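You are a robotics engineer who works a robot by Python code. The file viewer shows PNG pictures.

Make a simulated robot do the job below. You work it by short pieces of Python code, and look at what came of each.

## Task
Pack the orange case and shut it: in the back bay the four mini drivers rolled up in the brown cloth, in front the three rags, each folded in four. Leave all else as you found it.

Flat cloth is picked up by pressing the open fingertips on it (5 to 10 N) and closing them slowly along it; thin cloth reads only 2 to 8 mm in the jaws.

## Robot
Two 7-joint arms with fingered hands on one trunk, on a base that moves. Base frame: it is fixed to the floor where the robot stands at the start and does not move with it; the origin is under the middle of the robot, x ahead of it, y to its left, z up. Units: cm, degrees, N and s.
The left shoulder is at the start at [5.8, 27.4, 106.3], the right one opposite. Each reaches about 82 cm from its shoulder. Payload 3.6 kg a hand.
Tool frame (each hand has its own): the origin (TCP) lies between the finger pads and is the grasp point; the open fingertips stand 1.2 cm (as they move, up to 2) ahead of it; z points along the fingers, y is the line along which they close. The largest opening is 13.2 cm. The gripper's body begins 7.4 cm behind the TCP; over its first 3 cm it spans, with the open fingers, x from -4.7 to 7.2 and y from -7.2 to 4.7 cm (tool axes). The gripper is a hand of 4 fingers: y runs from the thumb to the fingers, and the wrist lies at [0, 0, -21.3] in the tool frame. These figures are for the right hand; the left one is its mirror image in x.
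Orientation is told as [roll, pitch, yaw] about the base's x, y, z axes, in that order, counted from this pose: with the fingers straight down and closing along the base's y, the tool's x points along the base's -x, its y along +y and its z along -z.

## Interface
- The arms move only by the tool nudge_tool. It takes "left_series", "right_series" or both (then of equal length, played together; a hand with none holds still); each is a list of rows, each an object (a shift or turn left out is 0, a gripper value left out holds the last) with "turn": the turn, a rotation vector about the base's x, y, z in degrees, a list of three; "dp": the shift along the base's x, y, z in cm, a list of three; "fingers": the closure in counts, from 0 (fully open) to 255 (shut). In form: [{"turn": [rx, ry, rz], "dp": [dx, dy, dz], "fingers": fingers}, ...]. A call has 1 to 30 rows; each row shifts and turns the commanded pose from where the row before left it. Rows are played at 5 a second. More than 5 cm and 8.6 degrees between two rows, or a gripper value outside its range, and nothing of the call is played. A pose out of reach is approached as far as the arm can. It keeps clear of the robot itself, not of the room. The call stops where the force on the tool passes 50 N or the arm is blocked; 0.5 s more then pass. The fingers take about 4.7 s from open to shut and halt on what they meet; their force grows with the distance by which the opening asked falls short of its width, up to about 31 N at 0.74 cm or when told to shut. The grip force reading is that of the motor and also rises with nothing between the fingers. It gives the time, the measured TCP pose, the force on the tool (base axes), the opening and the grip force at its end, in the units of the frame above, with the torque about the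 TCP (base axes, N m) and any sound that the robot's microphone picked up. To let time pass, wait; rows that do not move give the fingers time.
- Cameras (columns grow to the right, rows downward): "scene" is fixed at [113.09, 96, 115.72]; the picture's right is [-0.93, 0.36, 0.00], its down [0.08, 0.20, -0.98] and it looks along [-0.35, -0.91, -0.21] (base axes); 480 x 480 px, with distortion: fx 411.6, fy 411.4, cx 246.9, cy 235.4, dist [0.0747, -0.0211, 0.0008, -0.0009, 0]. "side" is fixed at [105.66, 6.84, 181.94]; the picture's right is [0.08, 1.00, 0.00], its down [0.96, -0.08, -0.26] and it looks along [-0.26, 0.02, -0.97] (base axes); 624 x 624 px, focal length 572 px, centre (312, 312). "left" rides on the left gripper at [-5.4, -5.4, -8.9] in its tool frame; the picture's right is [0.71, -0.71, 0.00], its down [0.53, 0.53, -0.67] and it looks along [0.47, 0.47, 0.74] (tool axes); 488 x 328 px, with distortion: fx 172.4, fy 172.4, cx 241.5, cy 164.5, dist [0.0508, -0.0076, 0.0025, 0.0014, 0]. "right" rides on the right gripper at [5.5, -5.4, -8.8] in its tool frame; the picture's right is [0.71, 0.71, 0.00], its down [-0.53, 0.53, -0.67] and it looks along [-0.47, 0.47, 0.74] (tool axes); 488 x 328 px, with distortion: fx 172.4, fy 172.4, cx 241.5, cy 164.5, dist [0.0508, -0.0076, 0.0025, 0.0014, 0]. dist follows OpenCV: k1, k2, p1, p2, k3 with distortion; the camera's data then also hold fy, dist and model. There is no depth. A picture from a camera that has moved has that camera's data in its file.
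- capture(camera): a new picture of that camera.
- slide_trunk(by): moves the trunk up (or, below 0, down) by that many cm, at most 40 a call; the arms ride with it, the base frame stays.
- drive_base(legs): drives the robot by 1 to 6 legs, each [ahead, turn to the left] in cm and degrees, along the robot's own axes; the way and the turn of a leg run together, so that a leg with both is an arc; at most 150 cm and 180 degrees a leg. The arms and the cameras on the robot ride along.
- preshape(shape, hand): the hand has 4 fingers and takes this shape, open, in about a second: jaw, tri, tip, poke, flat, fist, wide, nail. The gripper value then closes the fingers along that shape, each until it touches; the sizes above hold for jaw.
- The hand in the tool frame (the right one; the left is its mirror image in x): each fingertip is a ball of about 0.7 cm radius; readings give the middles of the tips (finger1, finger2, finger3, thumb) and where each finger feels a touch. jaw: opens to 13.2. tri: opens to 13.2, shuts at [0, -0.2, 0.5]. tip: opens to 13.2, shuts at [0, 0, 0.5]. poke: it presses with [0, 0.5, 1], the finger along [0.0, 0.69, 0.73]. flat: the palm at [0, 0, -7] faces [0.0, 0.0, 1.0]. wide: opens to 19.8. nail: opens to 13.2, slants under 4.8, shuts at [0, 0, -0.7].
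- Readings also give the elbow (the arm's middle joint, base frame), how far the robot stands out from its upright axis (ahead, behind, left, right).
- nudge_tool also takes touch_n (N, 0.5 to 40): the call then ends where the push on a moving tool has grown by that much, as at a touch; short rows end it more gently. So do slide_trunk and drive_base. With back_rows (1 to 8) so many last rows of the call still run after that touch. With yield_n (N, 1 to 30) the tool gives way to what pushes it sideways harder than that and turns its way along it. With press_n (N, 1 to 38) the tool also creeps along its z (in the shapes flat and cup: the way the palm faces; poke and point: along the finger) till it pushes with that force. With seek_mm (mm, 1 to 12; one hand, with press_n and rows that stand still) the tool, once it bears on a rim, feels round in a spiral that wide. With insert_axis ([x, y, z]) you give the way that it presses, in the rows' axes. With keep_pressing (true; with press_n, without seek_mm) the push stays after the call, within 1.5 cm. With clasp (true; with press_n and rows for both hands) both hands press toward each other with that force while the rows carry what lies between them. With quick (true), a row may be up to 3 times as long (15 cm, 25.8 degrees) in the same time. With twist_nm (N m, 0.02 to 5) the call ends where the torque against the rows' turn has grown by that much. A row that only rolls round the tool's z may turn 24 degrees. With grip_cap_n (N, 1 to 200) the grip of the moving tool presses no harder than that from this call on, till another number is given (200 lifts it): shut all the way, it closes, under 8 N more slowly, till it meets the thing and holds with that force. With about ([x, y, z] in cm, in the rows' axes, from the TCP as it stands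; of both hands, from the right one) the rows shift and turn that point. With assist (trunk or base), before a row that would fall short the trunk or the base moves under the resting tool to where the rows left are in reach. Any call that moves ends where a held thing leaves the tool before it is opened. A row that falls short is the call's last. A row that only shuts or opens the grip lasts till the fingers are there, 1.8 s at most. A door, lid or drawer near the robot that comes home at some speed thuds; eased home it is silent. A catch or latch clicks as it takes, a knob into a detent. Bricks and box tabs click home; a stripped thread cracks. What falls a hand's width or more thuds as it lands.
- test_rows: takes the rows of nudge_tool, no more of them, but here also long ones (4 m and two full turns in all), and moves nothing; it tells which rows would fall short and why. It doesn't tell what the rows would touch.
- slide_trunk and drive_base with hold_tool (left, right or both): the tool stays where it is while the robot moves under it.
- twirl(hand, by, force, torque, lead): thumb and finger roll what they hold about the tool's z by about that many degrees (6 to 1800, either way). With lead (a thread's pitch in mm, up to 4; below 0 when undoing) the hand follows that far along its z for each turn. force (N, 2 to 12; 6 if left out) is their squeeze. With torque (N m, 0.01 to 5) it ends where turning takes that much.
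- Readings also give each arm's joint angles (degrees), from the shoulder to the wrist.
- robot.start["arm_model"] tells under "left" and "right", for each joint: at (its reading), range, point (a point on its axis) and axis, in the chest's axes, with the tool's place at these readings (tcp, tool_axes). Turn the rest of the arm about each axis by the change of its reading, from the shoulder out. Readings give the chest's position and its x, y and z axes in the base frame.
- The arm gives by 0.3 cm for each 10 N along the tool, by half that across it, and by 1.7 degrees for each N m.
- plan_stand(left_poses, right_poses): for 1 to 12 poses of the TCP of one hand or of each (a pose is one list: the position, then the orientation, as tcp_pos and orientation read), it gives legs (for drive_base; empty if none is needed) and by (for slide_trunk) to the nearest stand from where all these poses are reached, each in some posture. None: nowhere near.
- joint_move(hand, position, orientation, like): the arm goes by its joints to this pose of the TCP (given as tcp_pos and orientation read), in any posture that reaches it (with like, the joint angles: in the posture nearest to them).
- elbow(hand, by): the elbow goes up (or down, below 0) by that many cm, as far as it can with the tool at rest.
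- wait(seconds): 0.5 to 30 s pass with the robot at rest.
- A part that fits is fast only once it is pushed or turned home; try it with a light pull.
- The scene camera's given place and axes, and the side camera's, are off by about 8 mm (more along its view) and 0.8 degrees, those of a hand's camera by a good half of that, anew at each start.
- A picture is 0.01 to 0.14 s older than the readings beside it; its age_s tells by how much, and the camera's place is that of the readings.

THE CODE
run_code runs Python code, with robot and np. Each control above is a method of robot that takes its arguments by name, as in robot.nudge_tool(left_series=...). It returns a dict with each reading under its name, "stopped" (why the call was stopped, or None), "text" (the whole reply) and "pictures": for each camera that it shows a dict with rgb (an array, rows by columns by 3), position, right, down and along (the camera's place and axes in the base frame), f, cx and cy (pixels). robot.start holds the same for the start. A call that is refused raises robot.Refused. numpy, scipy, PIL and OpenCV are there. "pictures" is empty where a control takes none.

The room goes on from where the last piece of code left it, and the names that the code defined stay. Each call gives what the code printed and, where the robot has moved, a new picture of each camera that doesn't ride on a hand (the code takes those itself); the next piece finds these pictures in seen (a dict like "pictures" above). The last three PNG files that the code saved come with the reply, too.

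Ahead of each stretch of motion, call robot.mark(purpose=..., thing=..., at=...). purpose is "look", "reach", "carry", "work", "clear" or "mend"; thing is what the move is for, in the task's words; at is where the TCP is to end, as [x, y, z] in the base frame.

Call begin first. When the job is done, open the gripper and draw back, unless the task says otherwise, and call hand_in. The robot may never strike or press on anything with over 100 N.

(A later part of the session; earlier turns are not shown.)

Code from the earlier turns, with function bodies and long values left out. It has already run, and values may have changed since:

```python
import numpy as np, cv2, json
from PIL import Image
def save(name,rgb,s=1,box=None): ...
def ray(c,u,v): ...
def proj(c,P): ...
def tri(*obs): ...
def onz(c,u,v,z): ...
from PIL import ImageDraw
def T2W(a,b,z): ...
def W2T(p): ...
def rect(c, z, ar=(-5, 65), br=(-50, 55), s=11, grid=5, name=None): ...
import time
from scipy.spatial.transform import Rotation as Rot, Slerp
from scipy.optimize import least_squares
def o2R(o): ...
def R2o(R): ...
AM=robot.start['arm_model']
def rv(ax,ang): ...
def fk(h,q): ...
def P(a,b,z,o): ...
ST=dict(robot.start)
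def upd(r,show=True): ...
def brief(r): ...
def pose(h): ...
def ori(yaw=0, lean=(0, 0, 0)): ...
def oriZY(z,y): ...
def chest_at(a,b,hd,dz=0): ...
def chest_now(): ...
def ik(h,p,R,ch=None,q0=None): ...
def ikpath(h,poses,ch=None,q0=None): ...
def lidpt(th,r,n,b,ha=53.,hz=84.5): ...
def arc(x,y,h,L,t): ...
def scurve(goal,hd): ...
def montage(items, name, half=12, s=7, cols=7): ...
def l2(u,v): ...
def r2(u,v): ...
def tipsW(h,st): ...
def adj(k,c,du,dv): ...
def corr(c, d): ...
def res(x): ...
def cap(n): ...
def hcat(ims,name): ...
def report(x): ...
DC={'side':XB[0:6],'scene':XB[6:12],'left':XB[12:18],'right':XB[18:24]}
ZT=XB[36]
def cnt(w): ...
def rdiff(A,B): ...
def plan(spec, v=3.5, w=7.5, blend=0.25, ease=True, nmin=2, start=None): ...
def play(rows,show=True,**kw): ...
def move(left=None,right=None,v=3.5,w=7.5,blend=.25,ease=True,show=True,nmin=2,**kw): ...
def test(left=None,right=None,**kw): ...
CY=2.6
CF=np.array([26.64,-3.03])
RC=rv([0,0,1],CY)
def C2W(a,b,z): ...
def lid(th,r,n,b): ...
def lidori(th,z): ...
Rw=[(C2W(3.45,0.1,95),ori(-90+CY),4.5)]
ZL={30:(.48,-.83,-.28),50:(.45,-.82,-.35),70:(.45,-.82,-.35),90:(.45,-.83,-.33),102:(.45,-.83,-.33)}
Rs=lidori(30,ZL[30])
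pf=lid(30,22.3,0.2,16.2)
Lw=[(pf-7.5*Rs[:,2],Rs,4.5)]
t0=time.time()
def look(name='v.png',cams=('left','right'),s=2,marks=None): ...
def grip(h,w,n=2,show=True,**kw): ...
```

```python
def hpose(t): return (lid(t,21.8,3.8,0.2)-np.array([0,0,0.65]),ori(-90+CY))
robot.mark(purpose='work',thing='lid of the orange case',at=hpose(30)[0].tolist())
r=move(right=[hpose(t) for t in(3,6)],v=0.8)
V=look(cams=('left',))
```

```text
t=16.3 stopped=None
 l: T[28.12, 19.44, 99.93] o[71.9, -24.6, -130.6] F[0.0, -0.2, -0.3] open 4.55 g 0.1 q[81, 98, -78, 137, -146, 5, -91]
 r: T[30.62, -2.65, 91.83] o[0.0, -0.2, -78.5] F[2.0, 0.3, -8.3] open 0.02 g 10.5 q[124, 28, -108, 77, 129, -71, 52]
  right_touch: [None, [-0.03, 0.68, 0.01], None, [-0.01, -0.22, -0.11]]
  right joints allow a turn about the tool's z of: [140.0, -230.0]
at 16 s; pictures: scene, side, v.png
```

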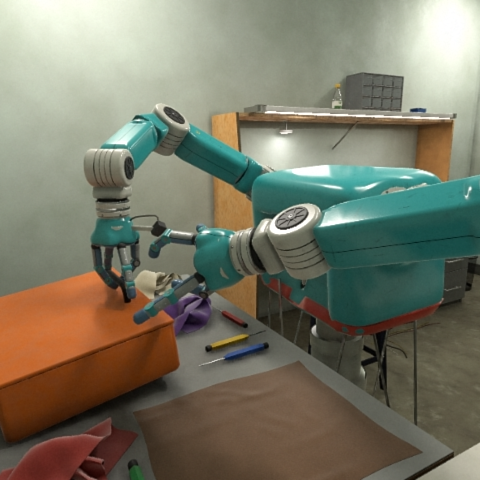

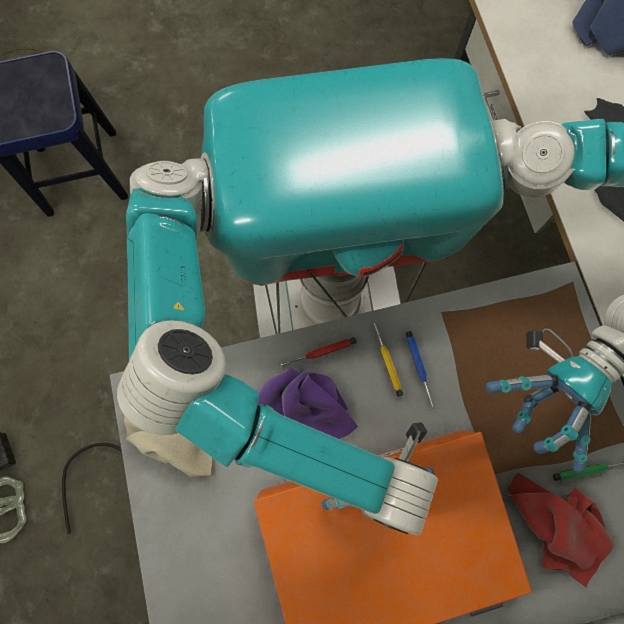

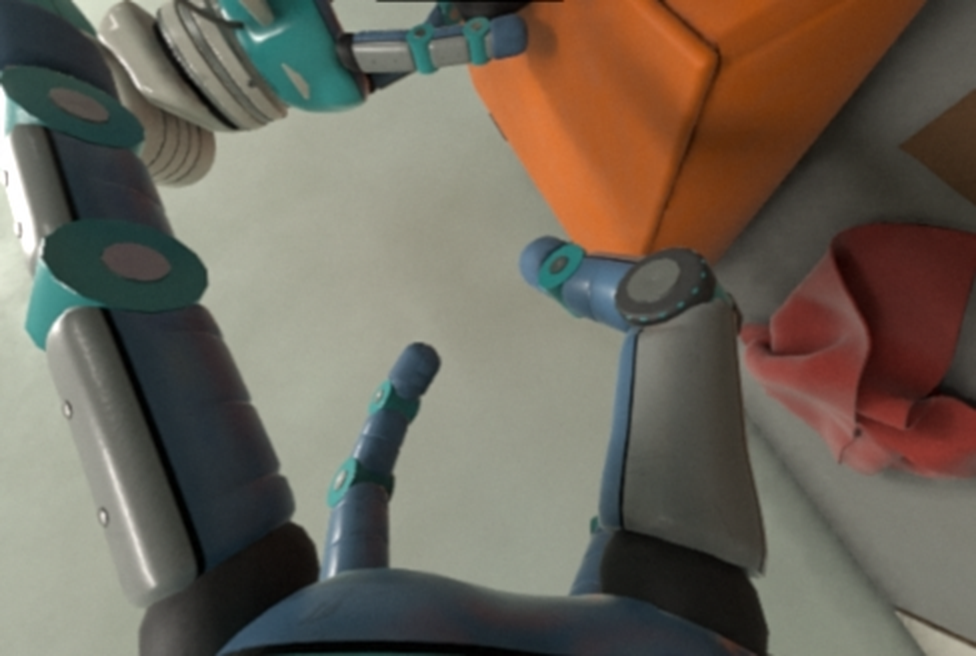

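```python
V=look(cams=('right',),s=2.5)
save('s.png',seen['side']['rgb'],5,(240,400,500,520))
robot.mark(purpose='mend',thing='orange case',at=hpose(0)[0].tolist())
r=move(right=[hpose(3),hpose(0)],v=0.7)
```

```text
t=18.0 stopped=None
 l: T[28.02, 19.41, 99.93] o[72.0, -24.5, -130.6] F[0.1, -0.2, -0.2] open 4.55 g 0.2 q[81, 98, -78, 137, -146, 5, -91]
 r: T[29.9, -2.62, 89.75] o[0.2, 0.3, -78.0] F[-4.7, -1.0, -3.3] open 0.0 g 10.3 q[122, 29, -109, 80, 127, -68, 54]
  right_touch: [None, None, None, [0.01, -0.45, -0.05]]
  right joints allow a turn about the tool's z of: [140.0, -230.0]
at 18 s; pictures: scene, side, v.png, s.png
```

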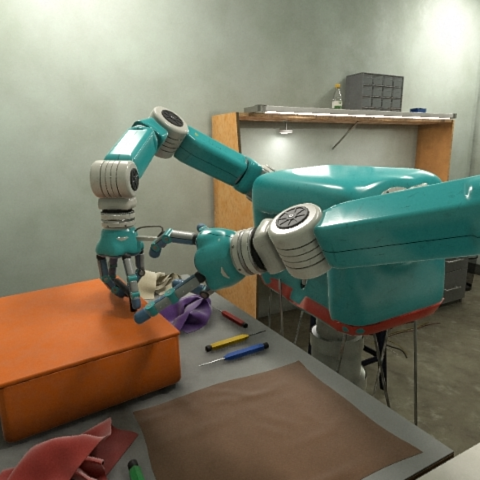

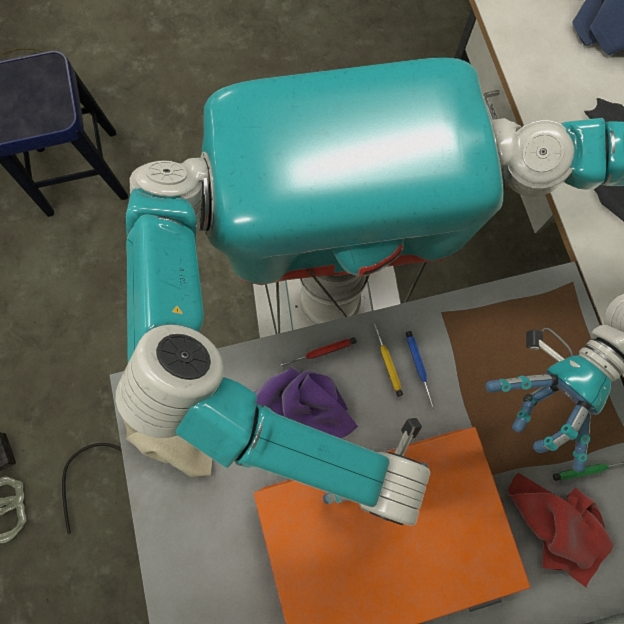

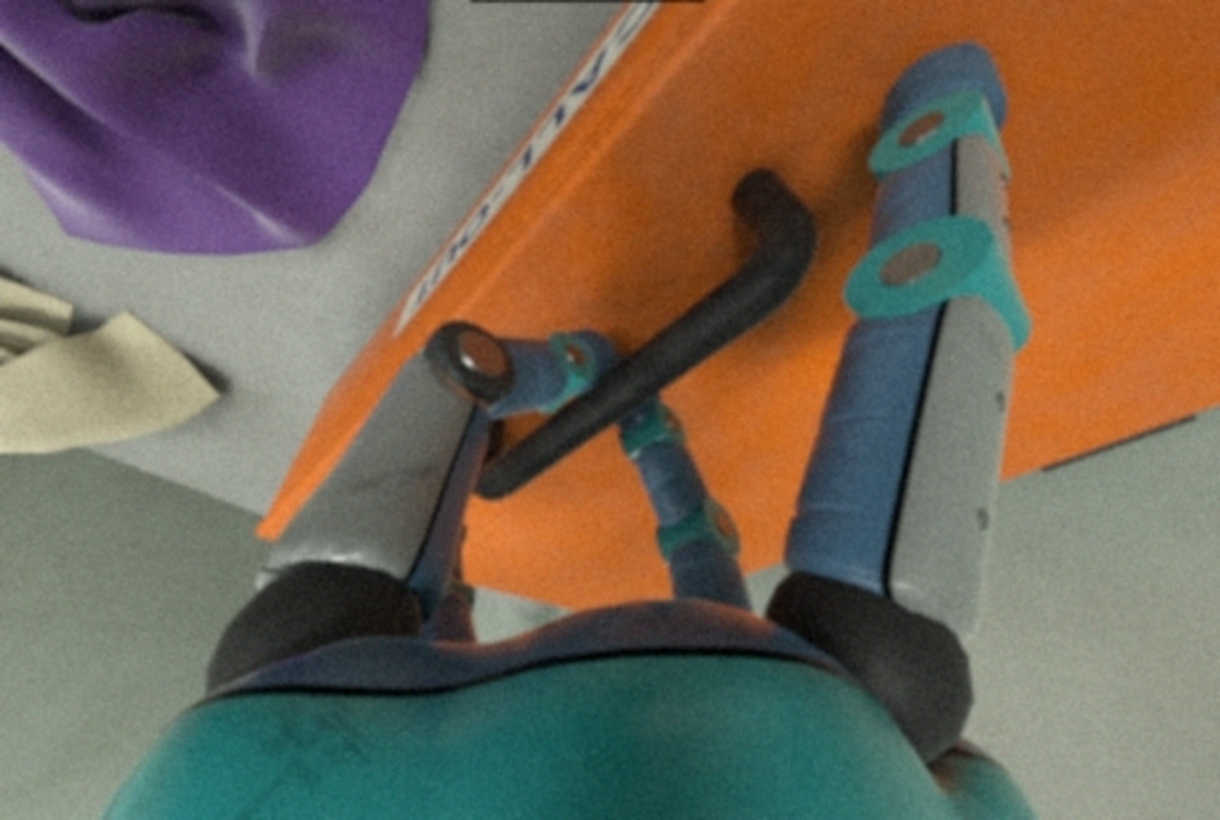

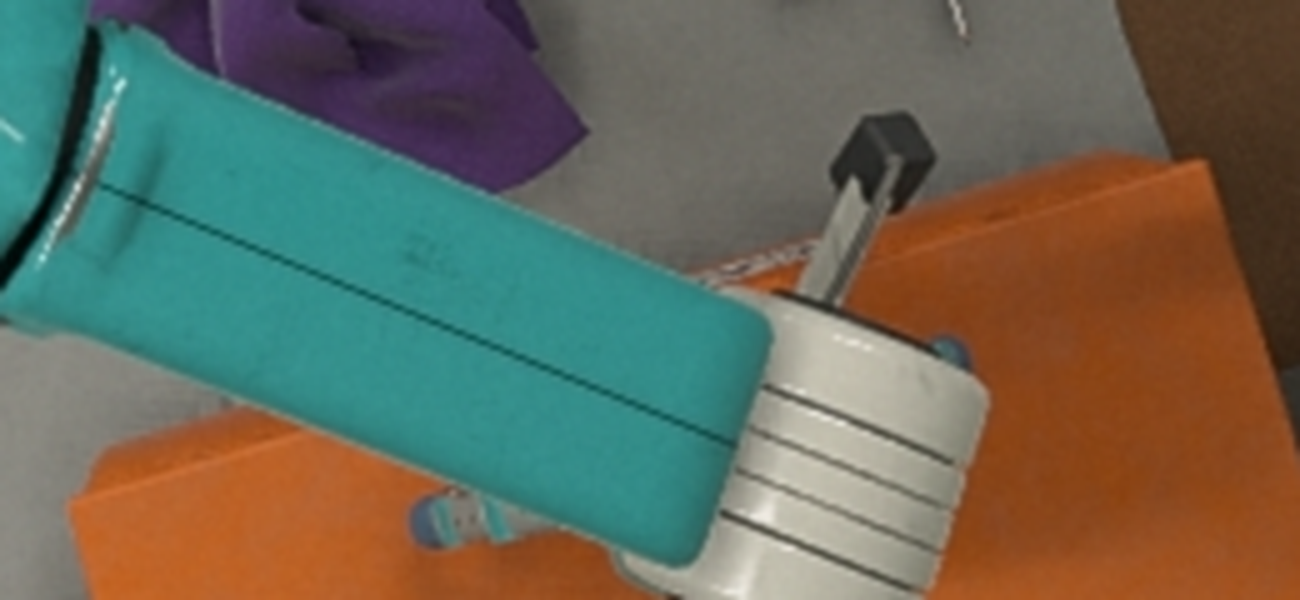

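```python
V=look(cams=('right',),s=2)
c=V['right'];p,Rr=pose('right')
def tool_hit(c,h,u,v,axis,val):
    p,Rr=pose(h);o,d=ray(c,u,v);o=Rr.T@(o-p);d=Rr.T@d;return o+d*(val-o[axis])/d[axis]
for n,(u,v) in {'thumb knuckle':(383,287),'thumb dip':(460,285),'f2 knuckle':(575,418),'f2 dip':(540,342)}.items():
    print(n,[tool_hit(c,'right',u/2,v/2,0,x).round(1) for x in(.8,1.0)])
for n,(u,v) in {'f1 knuckle':(737,208),'f1 dip':(775,82)}.items(): print(n,tool_hit(c,'right',u/2,v/2,1,-.9).round(1))
Sc=corr(seen['side'],DC['side'])
rect(Sc,87.3,ar=(20,56),br=(-26,22),s=20,grid=2,name='t.png')
def wallori(p,rho):
    p=np.radians(p);M=RC@rv([1,0,0],rho);return oriZY(M@[np.cos(p),0,-np.sin(p)],M@[np.sin(p),0,np.cos(p)])
Rw_=wallori(25,-20);pw=C2W(-3.2,1.0,ZT+5.2)
print('cam',W2T(pw+Rw_@[-5.4,-5.4,-8.9]),'wrist',W2T(pw+Rw_@[0,0,-21.3]),'spl',W2T(pw+Rw_@[8.8,0,-.2]),W2T(pw+Rw_@[-8.8,0,-.2]))
Lp=[(T2W(21,14,93),oriZY((.7,-.55,-.45),(.45,0,.87)),0),(T2W(19,1,85.5),Rw_),(pw,Rw_)]
test(left=Lp);ikpath('left',[e[:2] for e in Lp])
```

```text
thumb knuckle [array([ 0.8, -3.7, -3.2]), array([ 1. , -3.7, -3.5])]
thumb dip [array([ 0.8, -1.7, -1.1]), array([ 1. , -1.9, -1.5])]
f2 knuckle [array([ 0.8,  3. , -3.1]), array([ 1. ,  2.6, -3.4])]
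f2 dip [array([ 0.8,  1.8, -0.8]), array([ 1. ,  1.5, -1.1])]
f1 knuckle [ 6.2 -0.9 -3.7]
f1 dip [ 7.9 -0.9 -1.4]
cam [13.30806816 -8.10176402 83.84432457] wrist [3.97378486e+00 2.37226613e-02 9.15207574e+01] spl [22.8404249   6.10524787 80.13151055] [ 23.59066477 -10.41631693  86.15106507]
12 rows: left hand would fall short: row 3, 4, 5, 6, 7, 8, 9 (row 3: joint 4 at its end (1 is at the shoulder); short by 3.1 cm and 6.0 degrees; another posture of the arm reaches the last pose; with assist the robot looks for a place from which the rows are in reach)
left fingertips at the last pose, as now bent (base frame): [[103.4, 7.1, 86.8], [103.9, 17.2, 85.3], [99.7, 25.0, 80.1], [101.9, 15.0, 80.4]]
l [21. 14. 93.] err 4.4 8.6 [  30   -3    0  143 -154  112 -168] elbow [ 4. 28. 77.]
l [19.   1.  85.5] err 0.0 0.0 [ 107    8 -103  126 -143  114  -15] elbow [ 19.  19. 109.]
l [23.4 -2.2 83.1] err 0.0 0.0 [ 106    7 -106  114 -147  104  -20] elbow [ 18.  19. 108.]
at 18 s; pictures: scene, side, v.png, t.png
```

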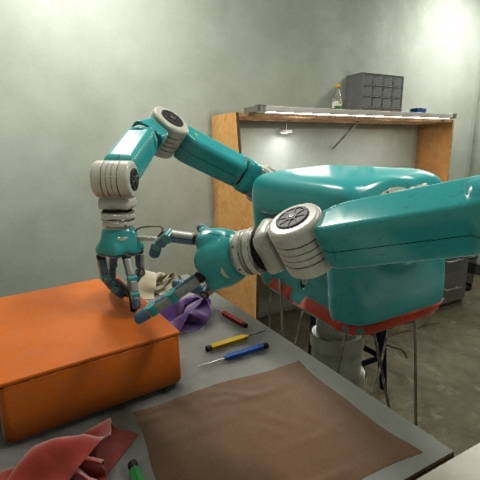

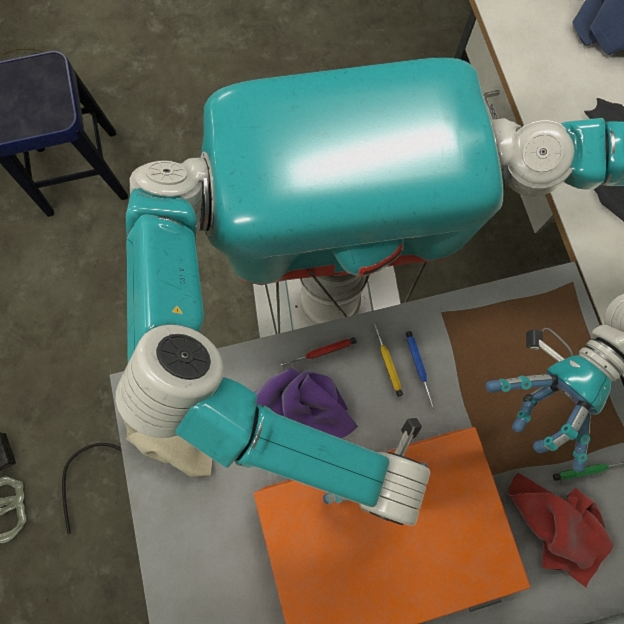

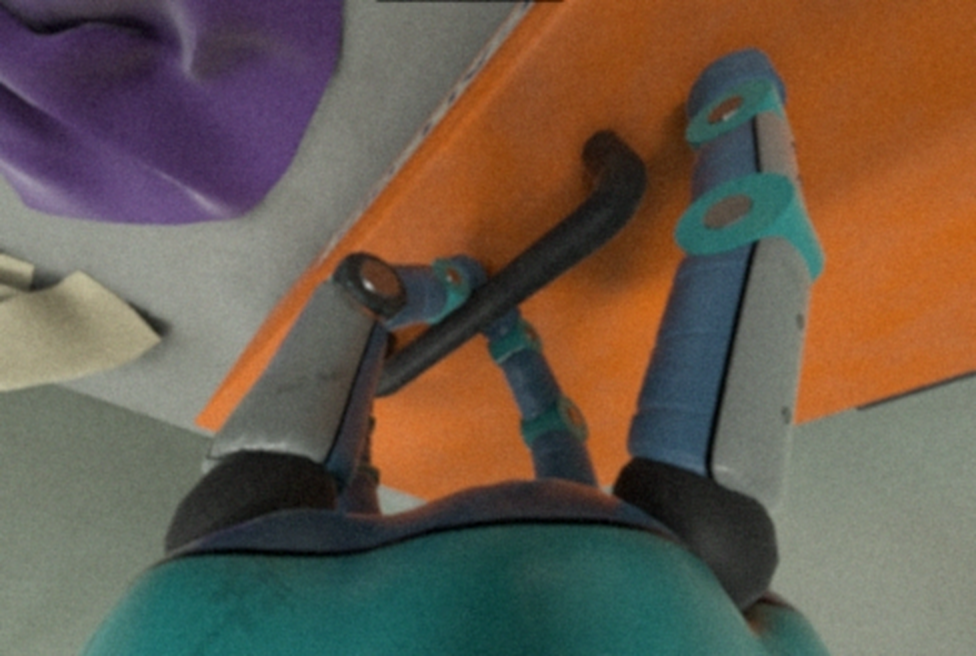

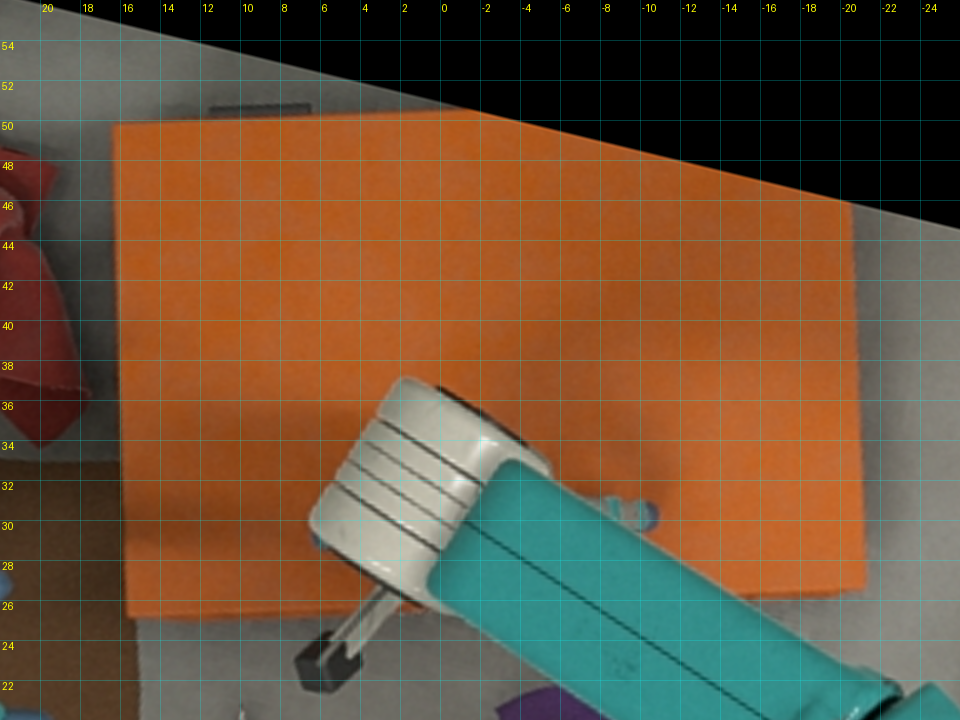

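```python
Rw_=wallori(35,-15);pw=C2W(-3.0,0.5,ZT+5.3)
print('cam',W2T(pw+Rw_@[-5.4,-5.4,-8.9]),'wrist',W2T(pw+Rw_@[0,0,-21.3]),'spl',W2T(pw+Rw_@[8.8,0,-.2]),W2T(pw+Rw_@[-8.8,0,-.2]))
Lp=[(T2W(23,11,94),oriZY((.45,-.62,-.64),(.5,-.3,.8)),0),(T2W(20.5,1,86.5),Rw_),(pw,Rw_)]
r=test(left=Lp);ikpath('left',[e[:2] for e in Lp])
if 'every row' in r['text']:
    robot.mark(purpose='reach',thing='front wall of the orange case, to steady it',at=pw.tolist())
    move(left=Lp,v=2.8,grip_cap_n=30);V=look()
```

```text
cam [13.47194735 -8.1722736  85.21767519] wrist [ 6.04699018 -0.29931104 94.96274941] spl [23.06980611  5.84702138 80.99506042] [ 23.84099027 -11.13577254  85.55027562]
14 rows: every row is in reach
left fingertips at the last pose, as now bent (base frame): [[103.8, 6.5, 86.3], [104.7, 16.6, 85.2], [100.0, 24.8, 81.2], [101.7, 14.7, 80.6]]
l [23. 11. 94.] err 0.0 0.0 [  94   74  -80  143 -126   45 -105] elbow [ 12.  53. 113.]
l [20.5  1.  86.5] err 0.0 0.0 [  92   17  -86  127 -148  114  -42] elbow [ 21.  26. 103.]
l [23.6 -2.7 83.2] err 0.0 0.0 [  91   13  -90  115 -152  105  -45] elbow [ 20.  24. 102.]
t=20.6 stopped=stopped in row 7 (left hand): the arm was blocked; the commanded pose is now the measured one
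 l: T[23.08, 9.22, 93.42] o[51.9, -8.7, -118.6] F[-0.1, 0.1, 0.2] open 0.0 g 2.5 q[46, 27, -25, 144, -141, 102, -134]
 r: T[29.91, -2.77, 89.68] o[0.2, 0.2, -78.0] F[-0.8, -0.5, -5.8] open 0.0 g 9.6 q[123, 29, -109, 80, 128, -67, 54]
  right_touch: [None, [0.02, 0.12, 0.04], None, [-0.02, -0.55, -0.2]]
  left joints allow a turn about the tool's z of: [50.0, -330.0]
  the left forearm leant on something, up to 66 N: 
  hardest press of base, trunk or arm so far: 44 N
  stops so far: 1
  stopped in row 7 (left hand): the arm was blocked; the commanded pose is now the measured one
at 21 s; hardest press of base, trunk or arm so far: 44 N; pictures: scene, side, v.png
```

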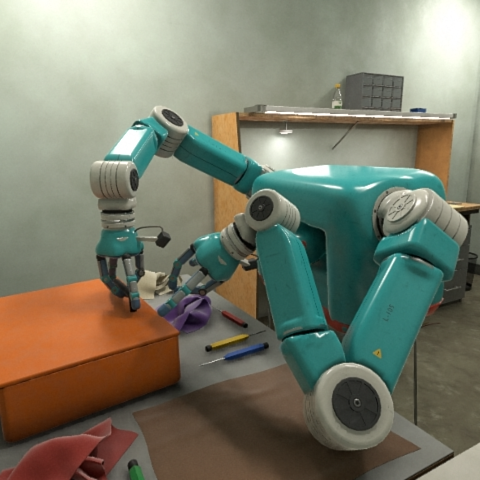

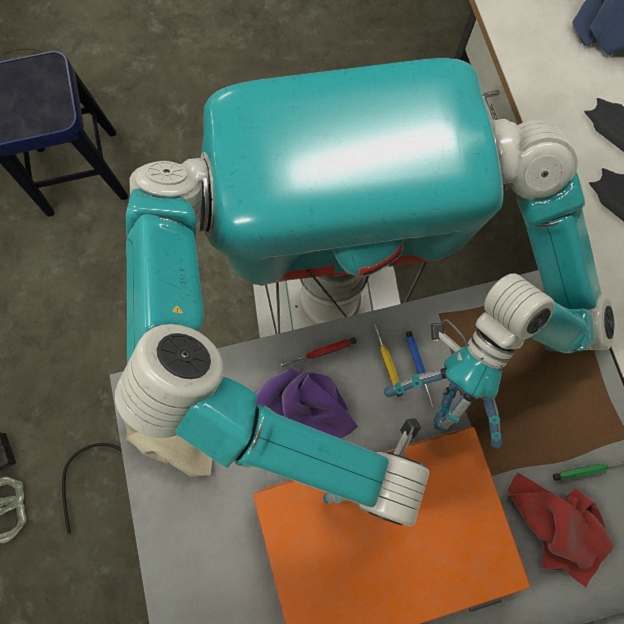

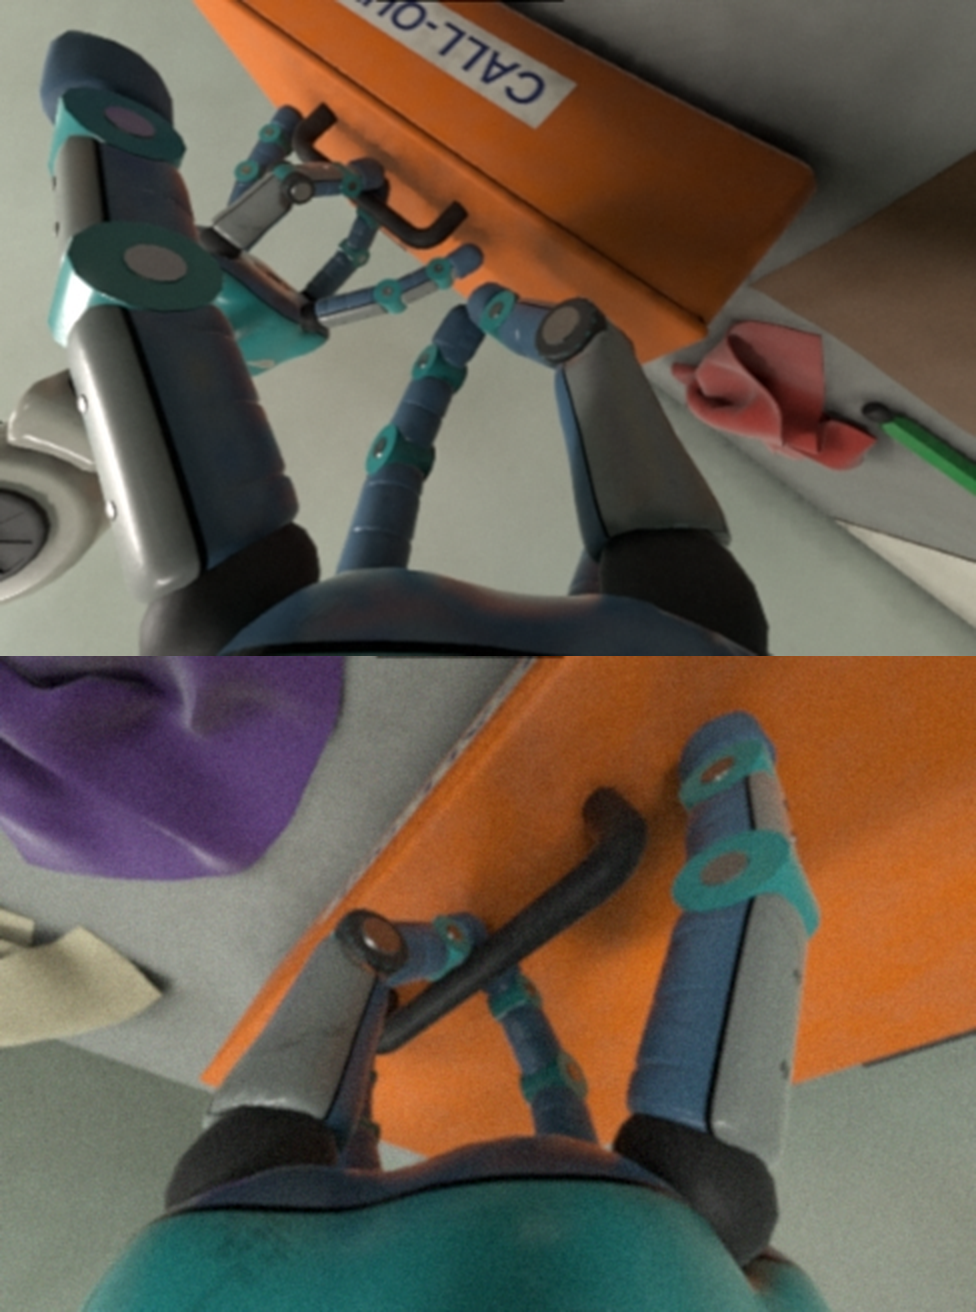

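```python
print(W2T(ST['left_elbow']))
robot.mark(purpose='mend',thing='left elbow, off the table',at=ST['left_tcp_pos'])
upd(robot.elbow(hand='left',by=22));print(W2T(ST['left_elbow']))
upd(robot.slide_trunk(by=11,hold_tool='both'));print(W2T(ST['left_elbow']),W2T(ST['right_elbow']),ST['chest position'],ST['chest axes'])
```

```text
[12.67565125 39.99867454 84.81      ]
t=21.5 stopped=None
 l: T[23.07, 9.2, 93.44] o[52.1, -8.6, -118.6] F[0.1, -0.4, 0.3] open 0.0 g 2.8 q[47, 31, -27, 144, -140, 99, -131]
 r: T[29.96, -2.71, 89.77] o[0.2, 0.2, -78.0] F[-0.2, -1.4, -6.0] open 0.0 g 9.8 q[123, 28, -110, 80, 128, -67, 53]
  left hand out of reach, approached as far as the arm can: row 1
  right_touch: [None, [-0.01, 0.11, 0.03], None, [0.06, -0.47, -0.07]]
  hardest press of base, trunk or arm so far: 44 N
  stops so far: 1
[13.21505417 41.5326708  86.3       ]
t=23.7 stopped=None
 l: T[23.08, 9.19, 93.35] o[52.0, -8.6, -118.6] F[0.2, -0.1, 0.1] open 0.0 g 3.2 q[28, 33, -38, 137, -155, 78, -139]
 r: T[29.85, -2.73, 89.62] o[0.1, 0.1, -78.0] F[-2.4, -2.5, -4.5] open 0.0 g 10.1 q[109, 21, -114, 76, 122, -58, 54]
  right_touch: [None, None, None, [0.07, -0.53, -0.02]]
  hardest press of base, trunk or arm so far: 44 N
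  stops so far: 1
[ 4.52423311 45.25403203 92.12      ] [ 13.92067909 -22.47453656 125.12      ] [60.71, 16.31, 114.9] [[0.9975, 0.065, -0.029], [-0.065, 0.9979, 0.0002], [0.029, 0.0017, 0.9996]]
at 24 s; hardest press of base, trunk or arm so far: 44 N; pictures: scene, side
```

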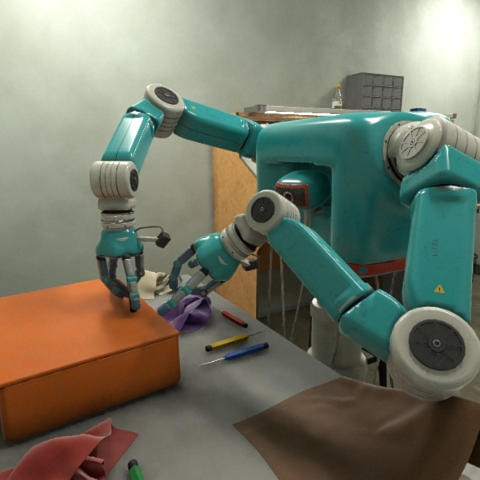

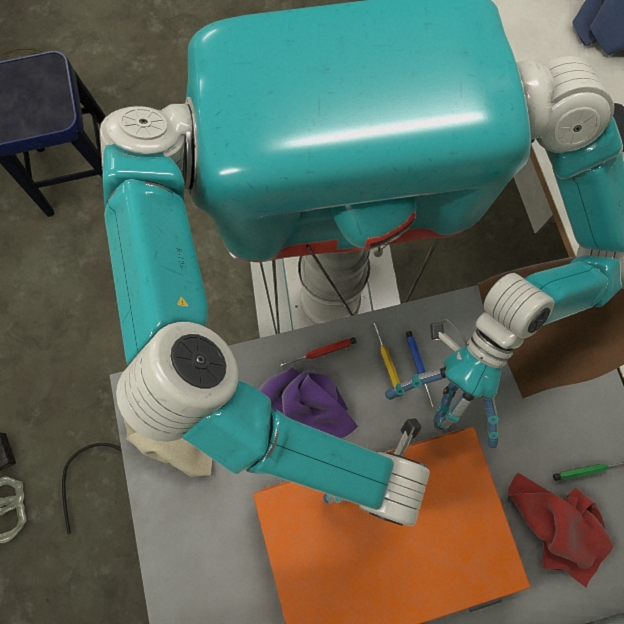

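```python
save('c.png',seen['scene']['rgb'],4,(220,280,480,480))
save('s.png',seen['side']['rgb'],5,(440,180,624,420))
V=look(cams=('right',))
```

```text
at 24 s; hardest press of base, trunk or arm so far: 44 N; pictures: c.png, s.png, v.png
```

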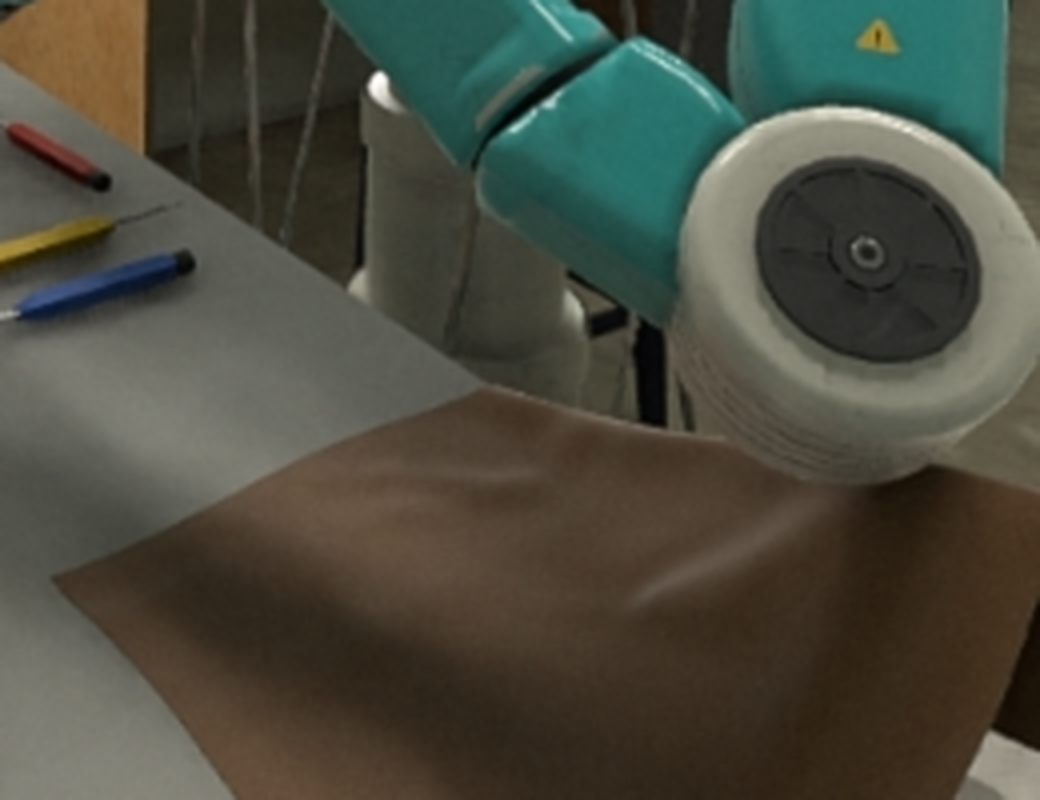

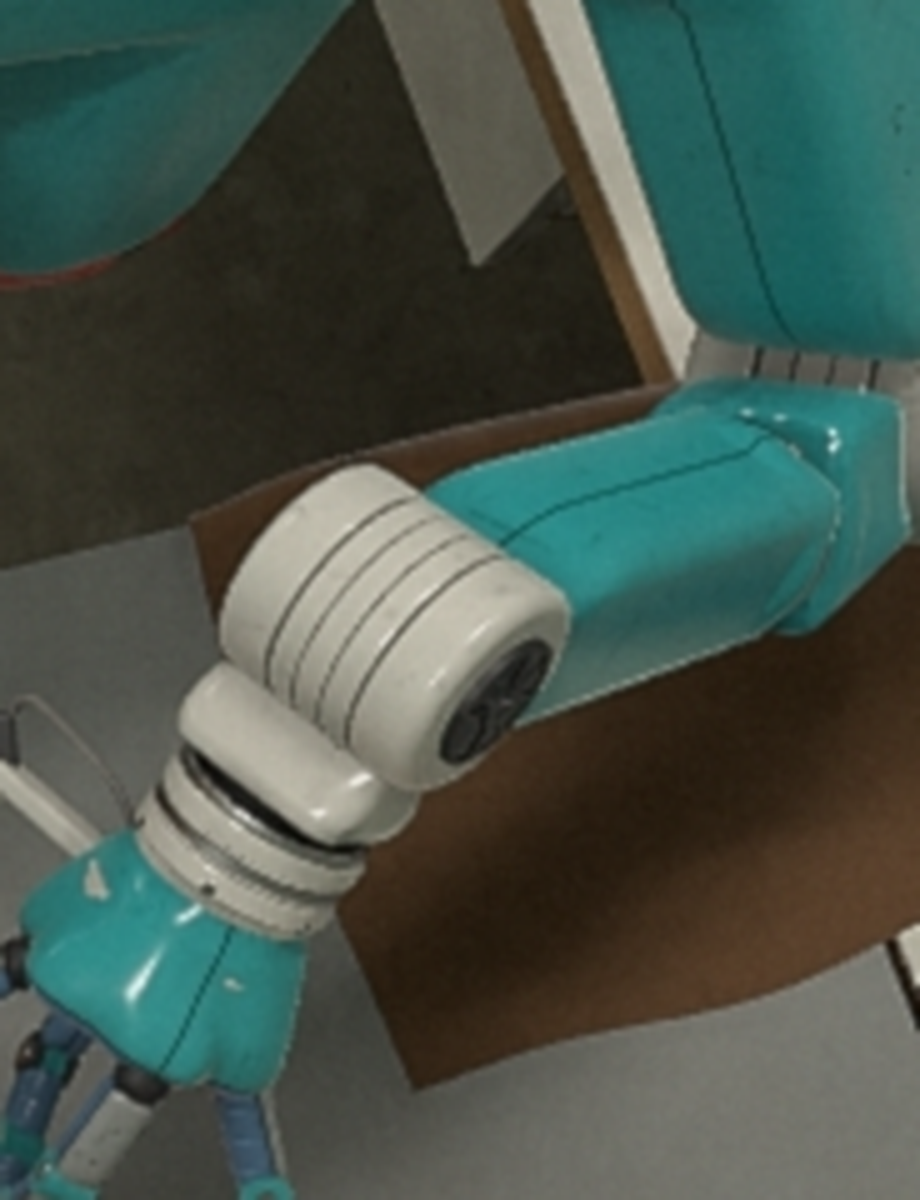

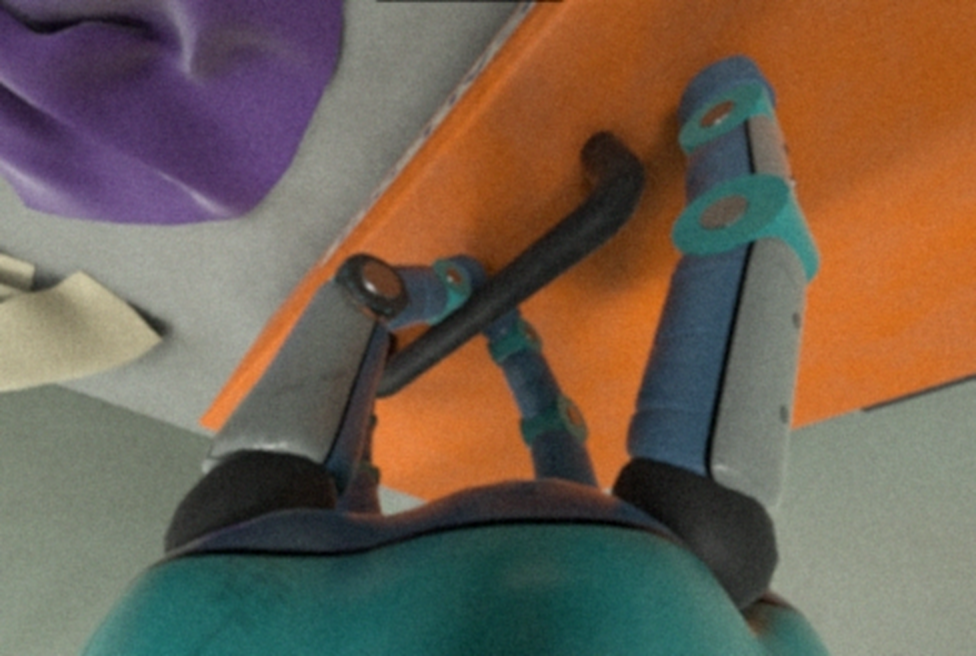

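```python
robot.mark(purpose='mend',thing='brown cloth caught at the left elbow',at=ST['left_tcp_pos'])
r=grip('left',1.8,3)
```

```text
t=25.8 stopped=None
 l: T[23.08, 9.17, 93.45] o[52.0, -8.6, -118.6] F[0.2, -0.2, 0.0] open 1.73 g 0.0 q[28, 33, -38, 138, -155, 79, -139]
 r: T[29.87, -2.72, 89.65] o[0.1, 0.1, -78.0] F[-2.1, -2.3, -4.7] open 0.0 g 10.6 q[109, 21, -114, 76, 122, -58, 54]
  left_mean force: [0.24, -0.21, 0.06]
  right_mean force: [-2.12, -2.42, -4.63]
  right_touch: [None, None, None, [0.0, -0.4, -0.01]]
  left joints allow a turn about the tool's z of: [90.0, -350.0]
  hardest press of base, trunk or arm so far: 44 N
  stops so far: 1
at 26 s; hardest press of base, trunk or arm so far: 44 N; pictures: scene, side
```

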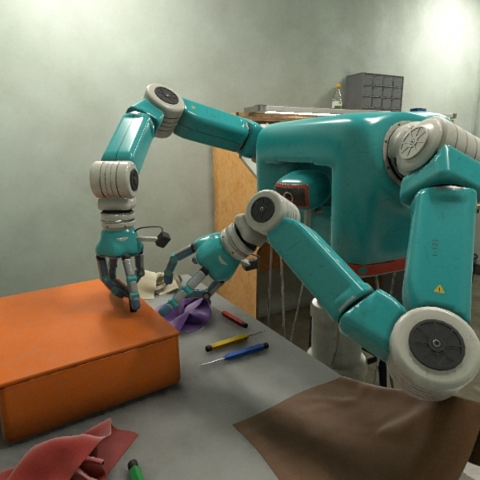

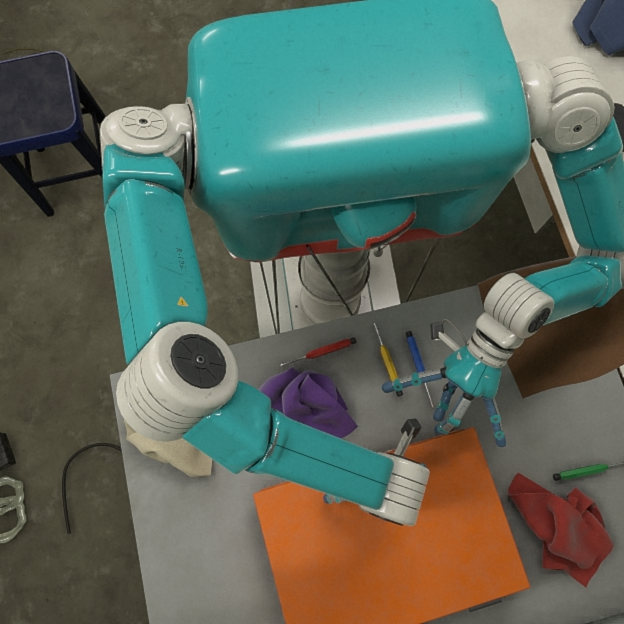

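```python
def elb(): print('elbows',W2T(ST['left_elbow']).round(1),W2T(ST['right_elbow']).round(1))
_b=brief
def brief(r):
    r={k:v for k,v in r.items() if not(k.startswith('hardest') or k.startswith('stops so far') or 'joints allow' in k)}
    _b(r);elb()
Lp=[(T2W(20.5,1,87.5),Rw_,0)]
r=test(left=Lp)
robot.mark(purpose='reach',thing='front wall of the orange case, to steady it',at=pw.tolist())
if 'every row' in r['text']: move(left=Lp,v=2,w=5)
```

```text
8 rows: left hand would fall short: row 3, 4, 5, 6, 7, 8 (row 3: joint 5 at its end (1 is at the shoulder); short by 1.7 cm and 7.0 degrees; another posture of the arm reaches the last pose; with assist the robot looks for a place from which the rows are in reach)
left fingertips at the last pose, as now bent (base frame): [[100.1, 9.6, 90.5], [100.3, 19.3, 88.5], [96.4, 27.8, 85.5], [98.7, 18.2, 85.9]]
at 26 s; hardest press of base, trunk or arm so far: 44 N; pictures: scene, side
```

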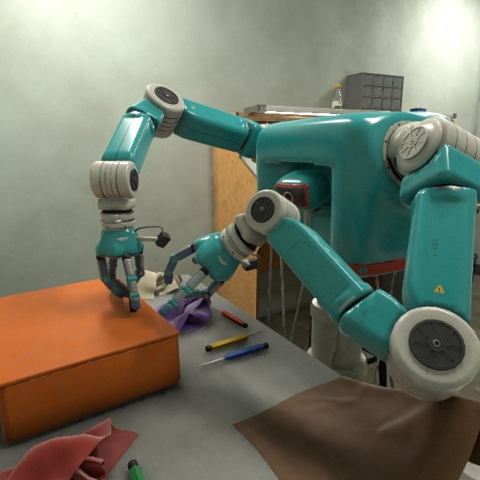

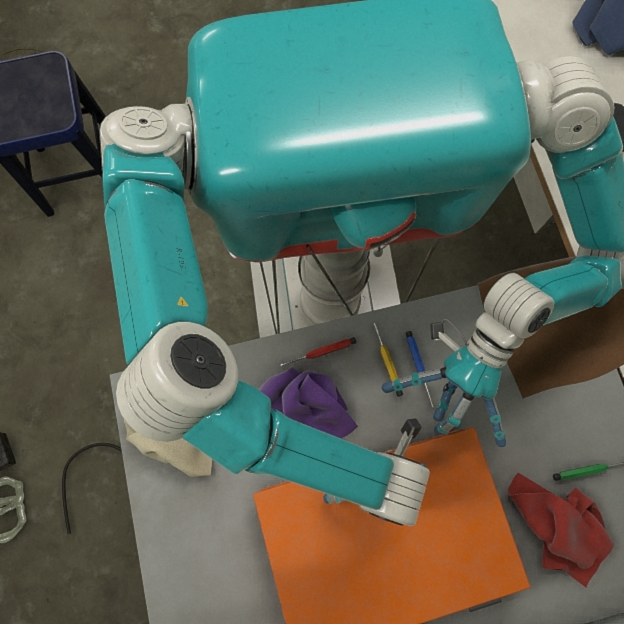

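```python
def ik_e(h,p,R,ez,ch=None,q0=None,lim=False):
    cp,cR=ch if ch is not None else chest_now()
    pl=cR.T@(np.array(p)-cp);Rl=cR.T@R
    q0=np.array(ST[h+'_joint angles'] if q0 is None else q0,float)
    def f(q):
        a,b,pts=fk(h,q);return np.r_[a-pl,Rot.from_matrix(b@Rl.T).as_rotvec()*20,0.1*((cR@pts[3]+cp)[2]-ez),(q-q0)*0.0005]
    s=least_squares(f,q0);e=f(s.x);rg=np.array(AM[h]['range'])
    return s.x,np.linalg.norm(e[:6]),W2T(cR@fk(h,s.x)[2][3]+cp),np.minimum(s.x-rg[:,0],rg[:,1]-s.x).min()
def sweep(h,p,R,zs=(92,98,104,110,116,122,128),ch=None):
    q=None;print(h,W2T(p).round(1))
    for z in zs:
        q,e,el,m=ik_e(h,p,R,z,ch,q);print('   elbow',el.round(0),np.round(q).astype(int),'err %.1f margin %.0f'%(e,m))
sweep('left',*pose('left'));sweep('left',pw,Rw_)
sweep('left',T2W(21,27,79.3),ori(0));sweep('left',T2W(24,22,79.3),ori(0))
Sc=corr(seen['side'],DC['side']);Cc=corr(seen['scene'],DC['scene'])
hcat([rect(Sc,ZT,ar=(-8,42),br=(10,60),s=12),rect(Cc,ZT,ar=(-8,42),br=(10,60),s=12)],'t.png')
```

```text
left [23.1  9.2 93.4]
   elbow [ 4. 45. 92.] [  28   33  -38  137 -155   78 -139] err 0.0 margin 7
   elbow [ 8. 49. 98.] [  38   44  -50  138 -155   72 -124] err 0.0 margin 6
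   elbow [ 12.  50. 104.] [  50   52  -63  138 -156   66 -110] err 0.0 margin 6
   elbow [ 14.  50. 110.] [  64   56  -78  138 -160   61  -96] err 0.0 margin 4
   elbow [ 16.  48. 116.] [  79   57  -94  139 -165   57  -82] err 0.0 margin -1
   elbow [ 17.  45. 122.] [  94   54 -111  138 -172   54  -65] err 0.0 margin -8
   elbow [ 17.  39. 128.] [ 109   46 -127  138 -180   53  -44] err 0.0 margin -16
left [23.6 -2.7 83.2]
   elbow [ 9. 28. 92.] [  44    6  -74  102 -195   97  -80] err 0.0 margin -31
   elbow [14. 27. 98.] [  59    9  -86  102 -181   99  -63] err 0.0 margin -17
   elbow [ 17.  25. 104.] [  72    9  -97  102 -168   97  -47] err 0.0 margin -4
   elbow [ 18.  22. 110.] [  85    6 -107  101 -156   93  -33] err 0.0 margin 8
   elbow [ 16.  17. 116.] [  99    0 -118  101 -145   84  -18] err 0.0 margin 19
   elbow [ 10.   9. 122.] [ 119  -14 -131  100 -131   68    0] err 0.0 margin 9
   elbow [  3.   5. 123.] [ 132  -25 -138  100 -124   53   13] err 0.1 margin -2
left [21.  27.  79.3]
   elbow [ 2. 48. 92.] [  23   36  -28  116 -134  111  -38] err 0.0 margin 4
   elbow [ 6. 51. 98.] [  32   49  -43  116 -123   98  -27] err 0.0 margin 17
   elbow [  9.  53. 104.] [  44   57  -60  117 -115   86  -20] err 0.0 margin 27
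   elbow [ 11.  53. 110.] [  60   62  -79  117 -110   73  -15] err 0.0 margin 27
   elbow [ 14.  50. 116.] [  77   62 -102  117 -105   59  -10] err 0.0 margin 27
   elbow [ 16.  46. 122.] [  95   56 -125  117 -100   43   -5] err 0.0 margin 22
   elbow [ 18.  36. 128.] [ 112   38 -150  116  -90   18   -1] err 0.0 margin -3
left [24.  22.  79.3]
   elbow [ 6. 43. 92.] [  30   29  -31  107 -137  112  -37] err 0.0 margin 3
   elbow [10. 47. 98.] [  41   41  -48  107 -123   98  -25] err 0.0 margin 17
   elbow [ 13.  48. 104.] [  53   49  -65  108 -114   86  -18] err 0.0 margin 29
   elbow [ 15.  48. 110.] [  66   53  -83  108 -106   73  -13] err 0.0 margin 36
   elbow [ 17.  45. 116.] [  82   52 -103  108  -99   59  -10] err 0.0 margin 36
   elbow [ 18.  41. 122.] [  97   46 -124  108  -90   42   -8] err 0.0 margin 23
   elbow [ 18.  29. 128.] [ 114   27 -151  107  -58   15  -24] err 0.0 margin -4
at 26 s; hardest press of base, trunk or arm so far: 44 N; pictures: t.png
```

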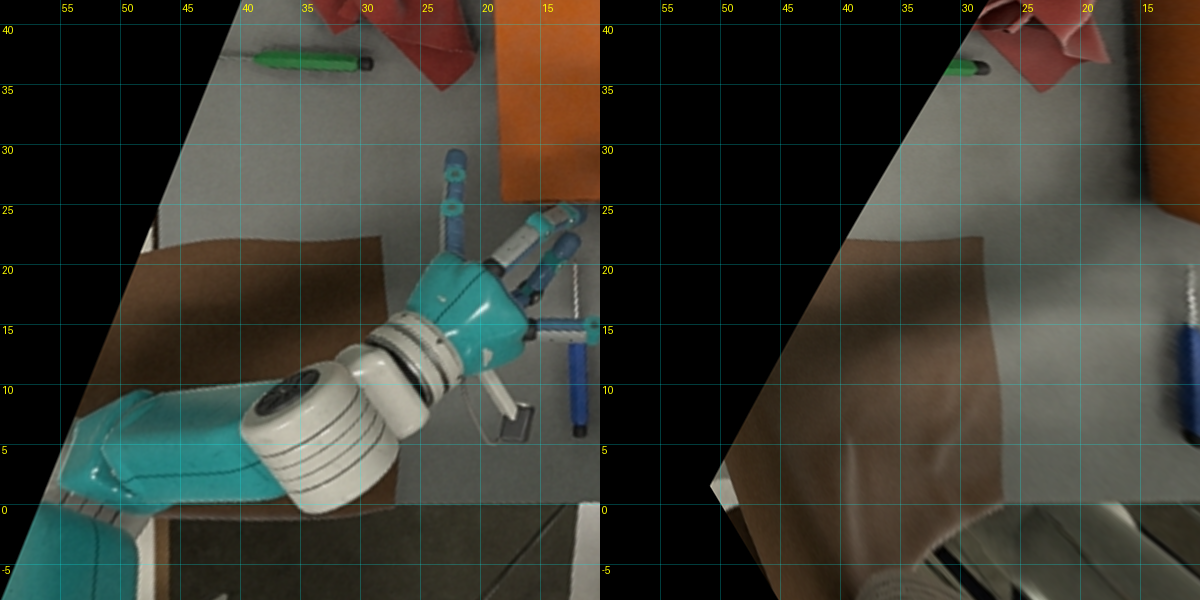

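```python
def handpts(h,w=4.):
    sx=1 if h=='right' else -1
    y=w/2+.7;k=3.4+w*0.17
    P=[(0,y,.5,.7),(0,-y,.5,.7),(0,k,-3.2,1),(0,-k,-3.2,1),(9.3,0,-.4,.7),(-9.3,0,-.4,.7),(6.3,0,-3.7,1),(-6.3,0,-3.7,1),(0,0,-9,4.6),(sx*5.5,-5.4,-9.5,2),(0,0,-15,4.3),(0,0,-21.3,5.5)]
    return np.array(P)
def W2C(p):
    t=W2T(p);q=RC.T@np.array([t[0]-CF[0],t[1]-CF[1],0]);return np.array([q[0],q[1],t[2]])
def case_d(p):
    q=W2C(p);d=np.abs(q-[12.0,0,82.4])-[13,18.5,4.9];return np.linalg.norm(np.maximum(d,0))+min(d.max(),0)
def jpath(h,q1,n=11,w=4.):
    q0=np.array(ST[h+'_joint angles']);cp,cR=chest_now();H=handpts(h,w)
    o='left' if h=='right' else 'right';po,Ro=pose(o);Ho=handpts(o,ST[o+'_opening']);Po=po+Ho[:,:3]@Ro.T
    for s in np.linspace(0,1,n):
        p,R,pts=fk(h,q0+(q1-q0)*s);p=cR@p+cp;R=cR@R;Pw=p+H[:,:3]@R.T
        dd=(np.linalg.norm(Pw[:,None]-Po[None],axis=2)-H[:,3:4]-Ho[:,3]).min()
        print(W2T(p).round(1),'elbow',W2T(cR@pts[3]+cp).round(0),'case %.1f table %.1f other %.1f'%(min(case_d(a)-r for a,r in zip(Pw,H[:,3])),(Pw[:,2]-H[:,3]).min()-ZT,dd))
for z in (86,90):
    pt=T2W(24,26.5,z);q1,e,el,m=ik_e('left',pt,ori(43,(0,0,0)),z+7,q0=[33,33,-37,107,-132,107,10]);print(q1.round(),e,el,m)
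    jpath('left',q1)
```

```text
[  31.   31.  -19.  114. -132.  124.    3.] 2.1885067453022847e-05 [ 6.3475812  44.43999182 93.00284761] -8.576398684458212
[23.   9.2 93.6] elbow [ 5. 45. 92.] case 4.4 table 12.7 other 4.1
[24.1 10.9 92.2] elbow [ 5. 45. 92.] case 3.1 table 11.0 other 2.7
[24.9 12.7 90.9] elbow [ 5. 45. 92.] case 2.0 table 8.6 other 1.8
[25.5 14.5 89.7] elbow [ 5. 45. 92.] case 1.1 table 7.0 other 2.5
[25.9 16.4 88.7] elbow [ 5. 45. 92.] case 0.2 table 5.9 other 3.3
[26.  18.2 87.8] elbow [ 5. 45. 93.] case -0.1 table 5.5 other 6.1
[25.9 20.  87.1] elbow [ 6. 45. 93.] case 1.2 table 5.6 other 8.3
[25.7 21.7 86.6] elbow [ 6. 45. 93.] case 2.8 table 6.0 other 10.3
[25.2 23.4 86.2] elbow [ 6. 45. 93.] case 3.9 table 6.6 other 11.9
[24.7 25.  86. ] elbow [ 6. 45. 93.] case 5.4 table 6.8 other 13.5
[24.  26.5 86. ] elbow [ 6. 44. 93.] case 7.2 table 6.9 other 15.5
[  37.   38.  -23.  116. -120.  123.   12.] 1.9582543152713442e-05 [ 8.98191689 46.69435682 97.00047776] -7.617810874509857
[23.   9.2 93.6] elbow [ 5. 45. 92.] case 4.4 table 12.7 other 4.1
[23.9 10.9 92.3] elbow [ 5. 45. 93.] case 3.4 table 11.0 other 2.8
[24.5 12.6 91.1] elbow [ 6. 46. 93.] case 2.6 table 8.8 other 1.5
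[25.  14.4 90.2] elbow [ 6. 46. 93.] case 1.9 table 7.4 other 2.9
[25.2 16.2 89.5] elbow [ 6. 46. 94.] case 1.3 table 6.8 other 3.7
[25.4 18.  89. ] elbow [ 7. 46. 94.] case 0.8 table 6.9 other 6.1
[25.3 19.7 88.8] elbow [ 7. 46. 95.] case 1.4 table 7.5 other 8.2
[25.1 21.5 88.8] elbow [ 8. 46. 95.] case 2.9 table 8.4 other 11.0
[24.8 23.2 89. ] elbow [ 8. 46. 96.] case 4.6 table 9.6 other 12.1
[24.5 24.9 89.4] elbow [ 9. 47. 96.] case 6.5 table 10.1 other 13.7
[24.  26.5 90. ] elbow [ 9. 47. 97.] case 8.6 table 10.9 other 15.7
at 26 s; hardest press of base, trunk or arm so far: 44 N; pictures: none, as the robot has not moved
```

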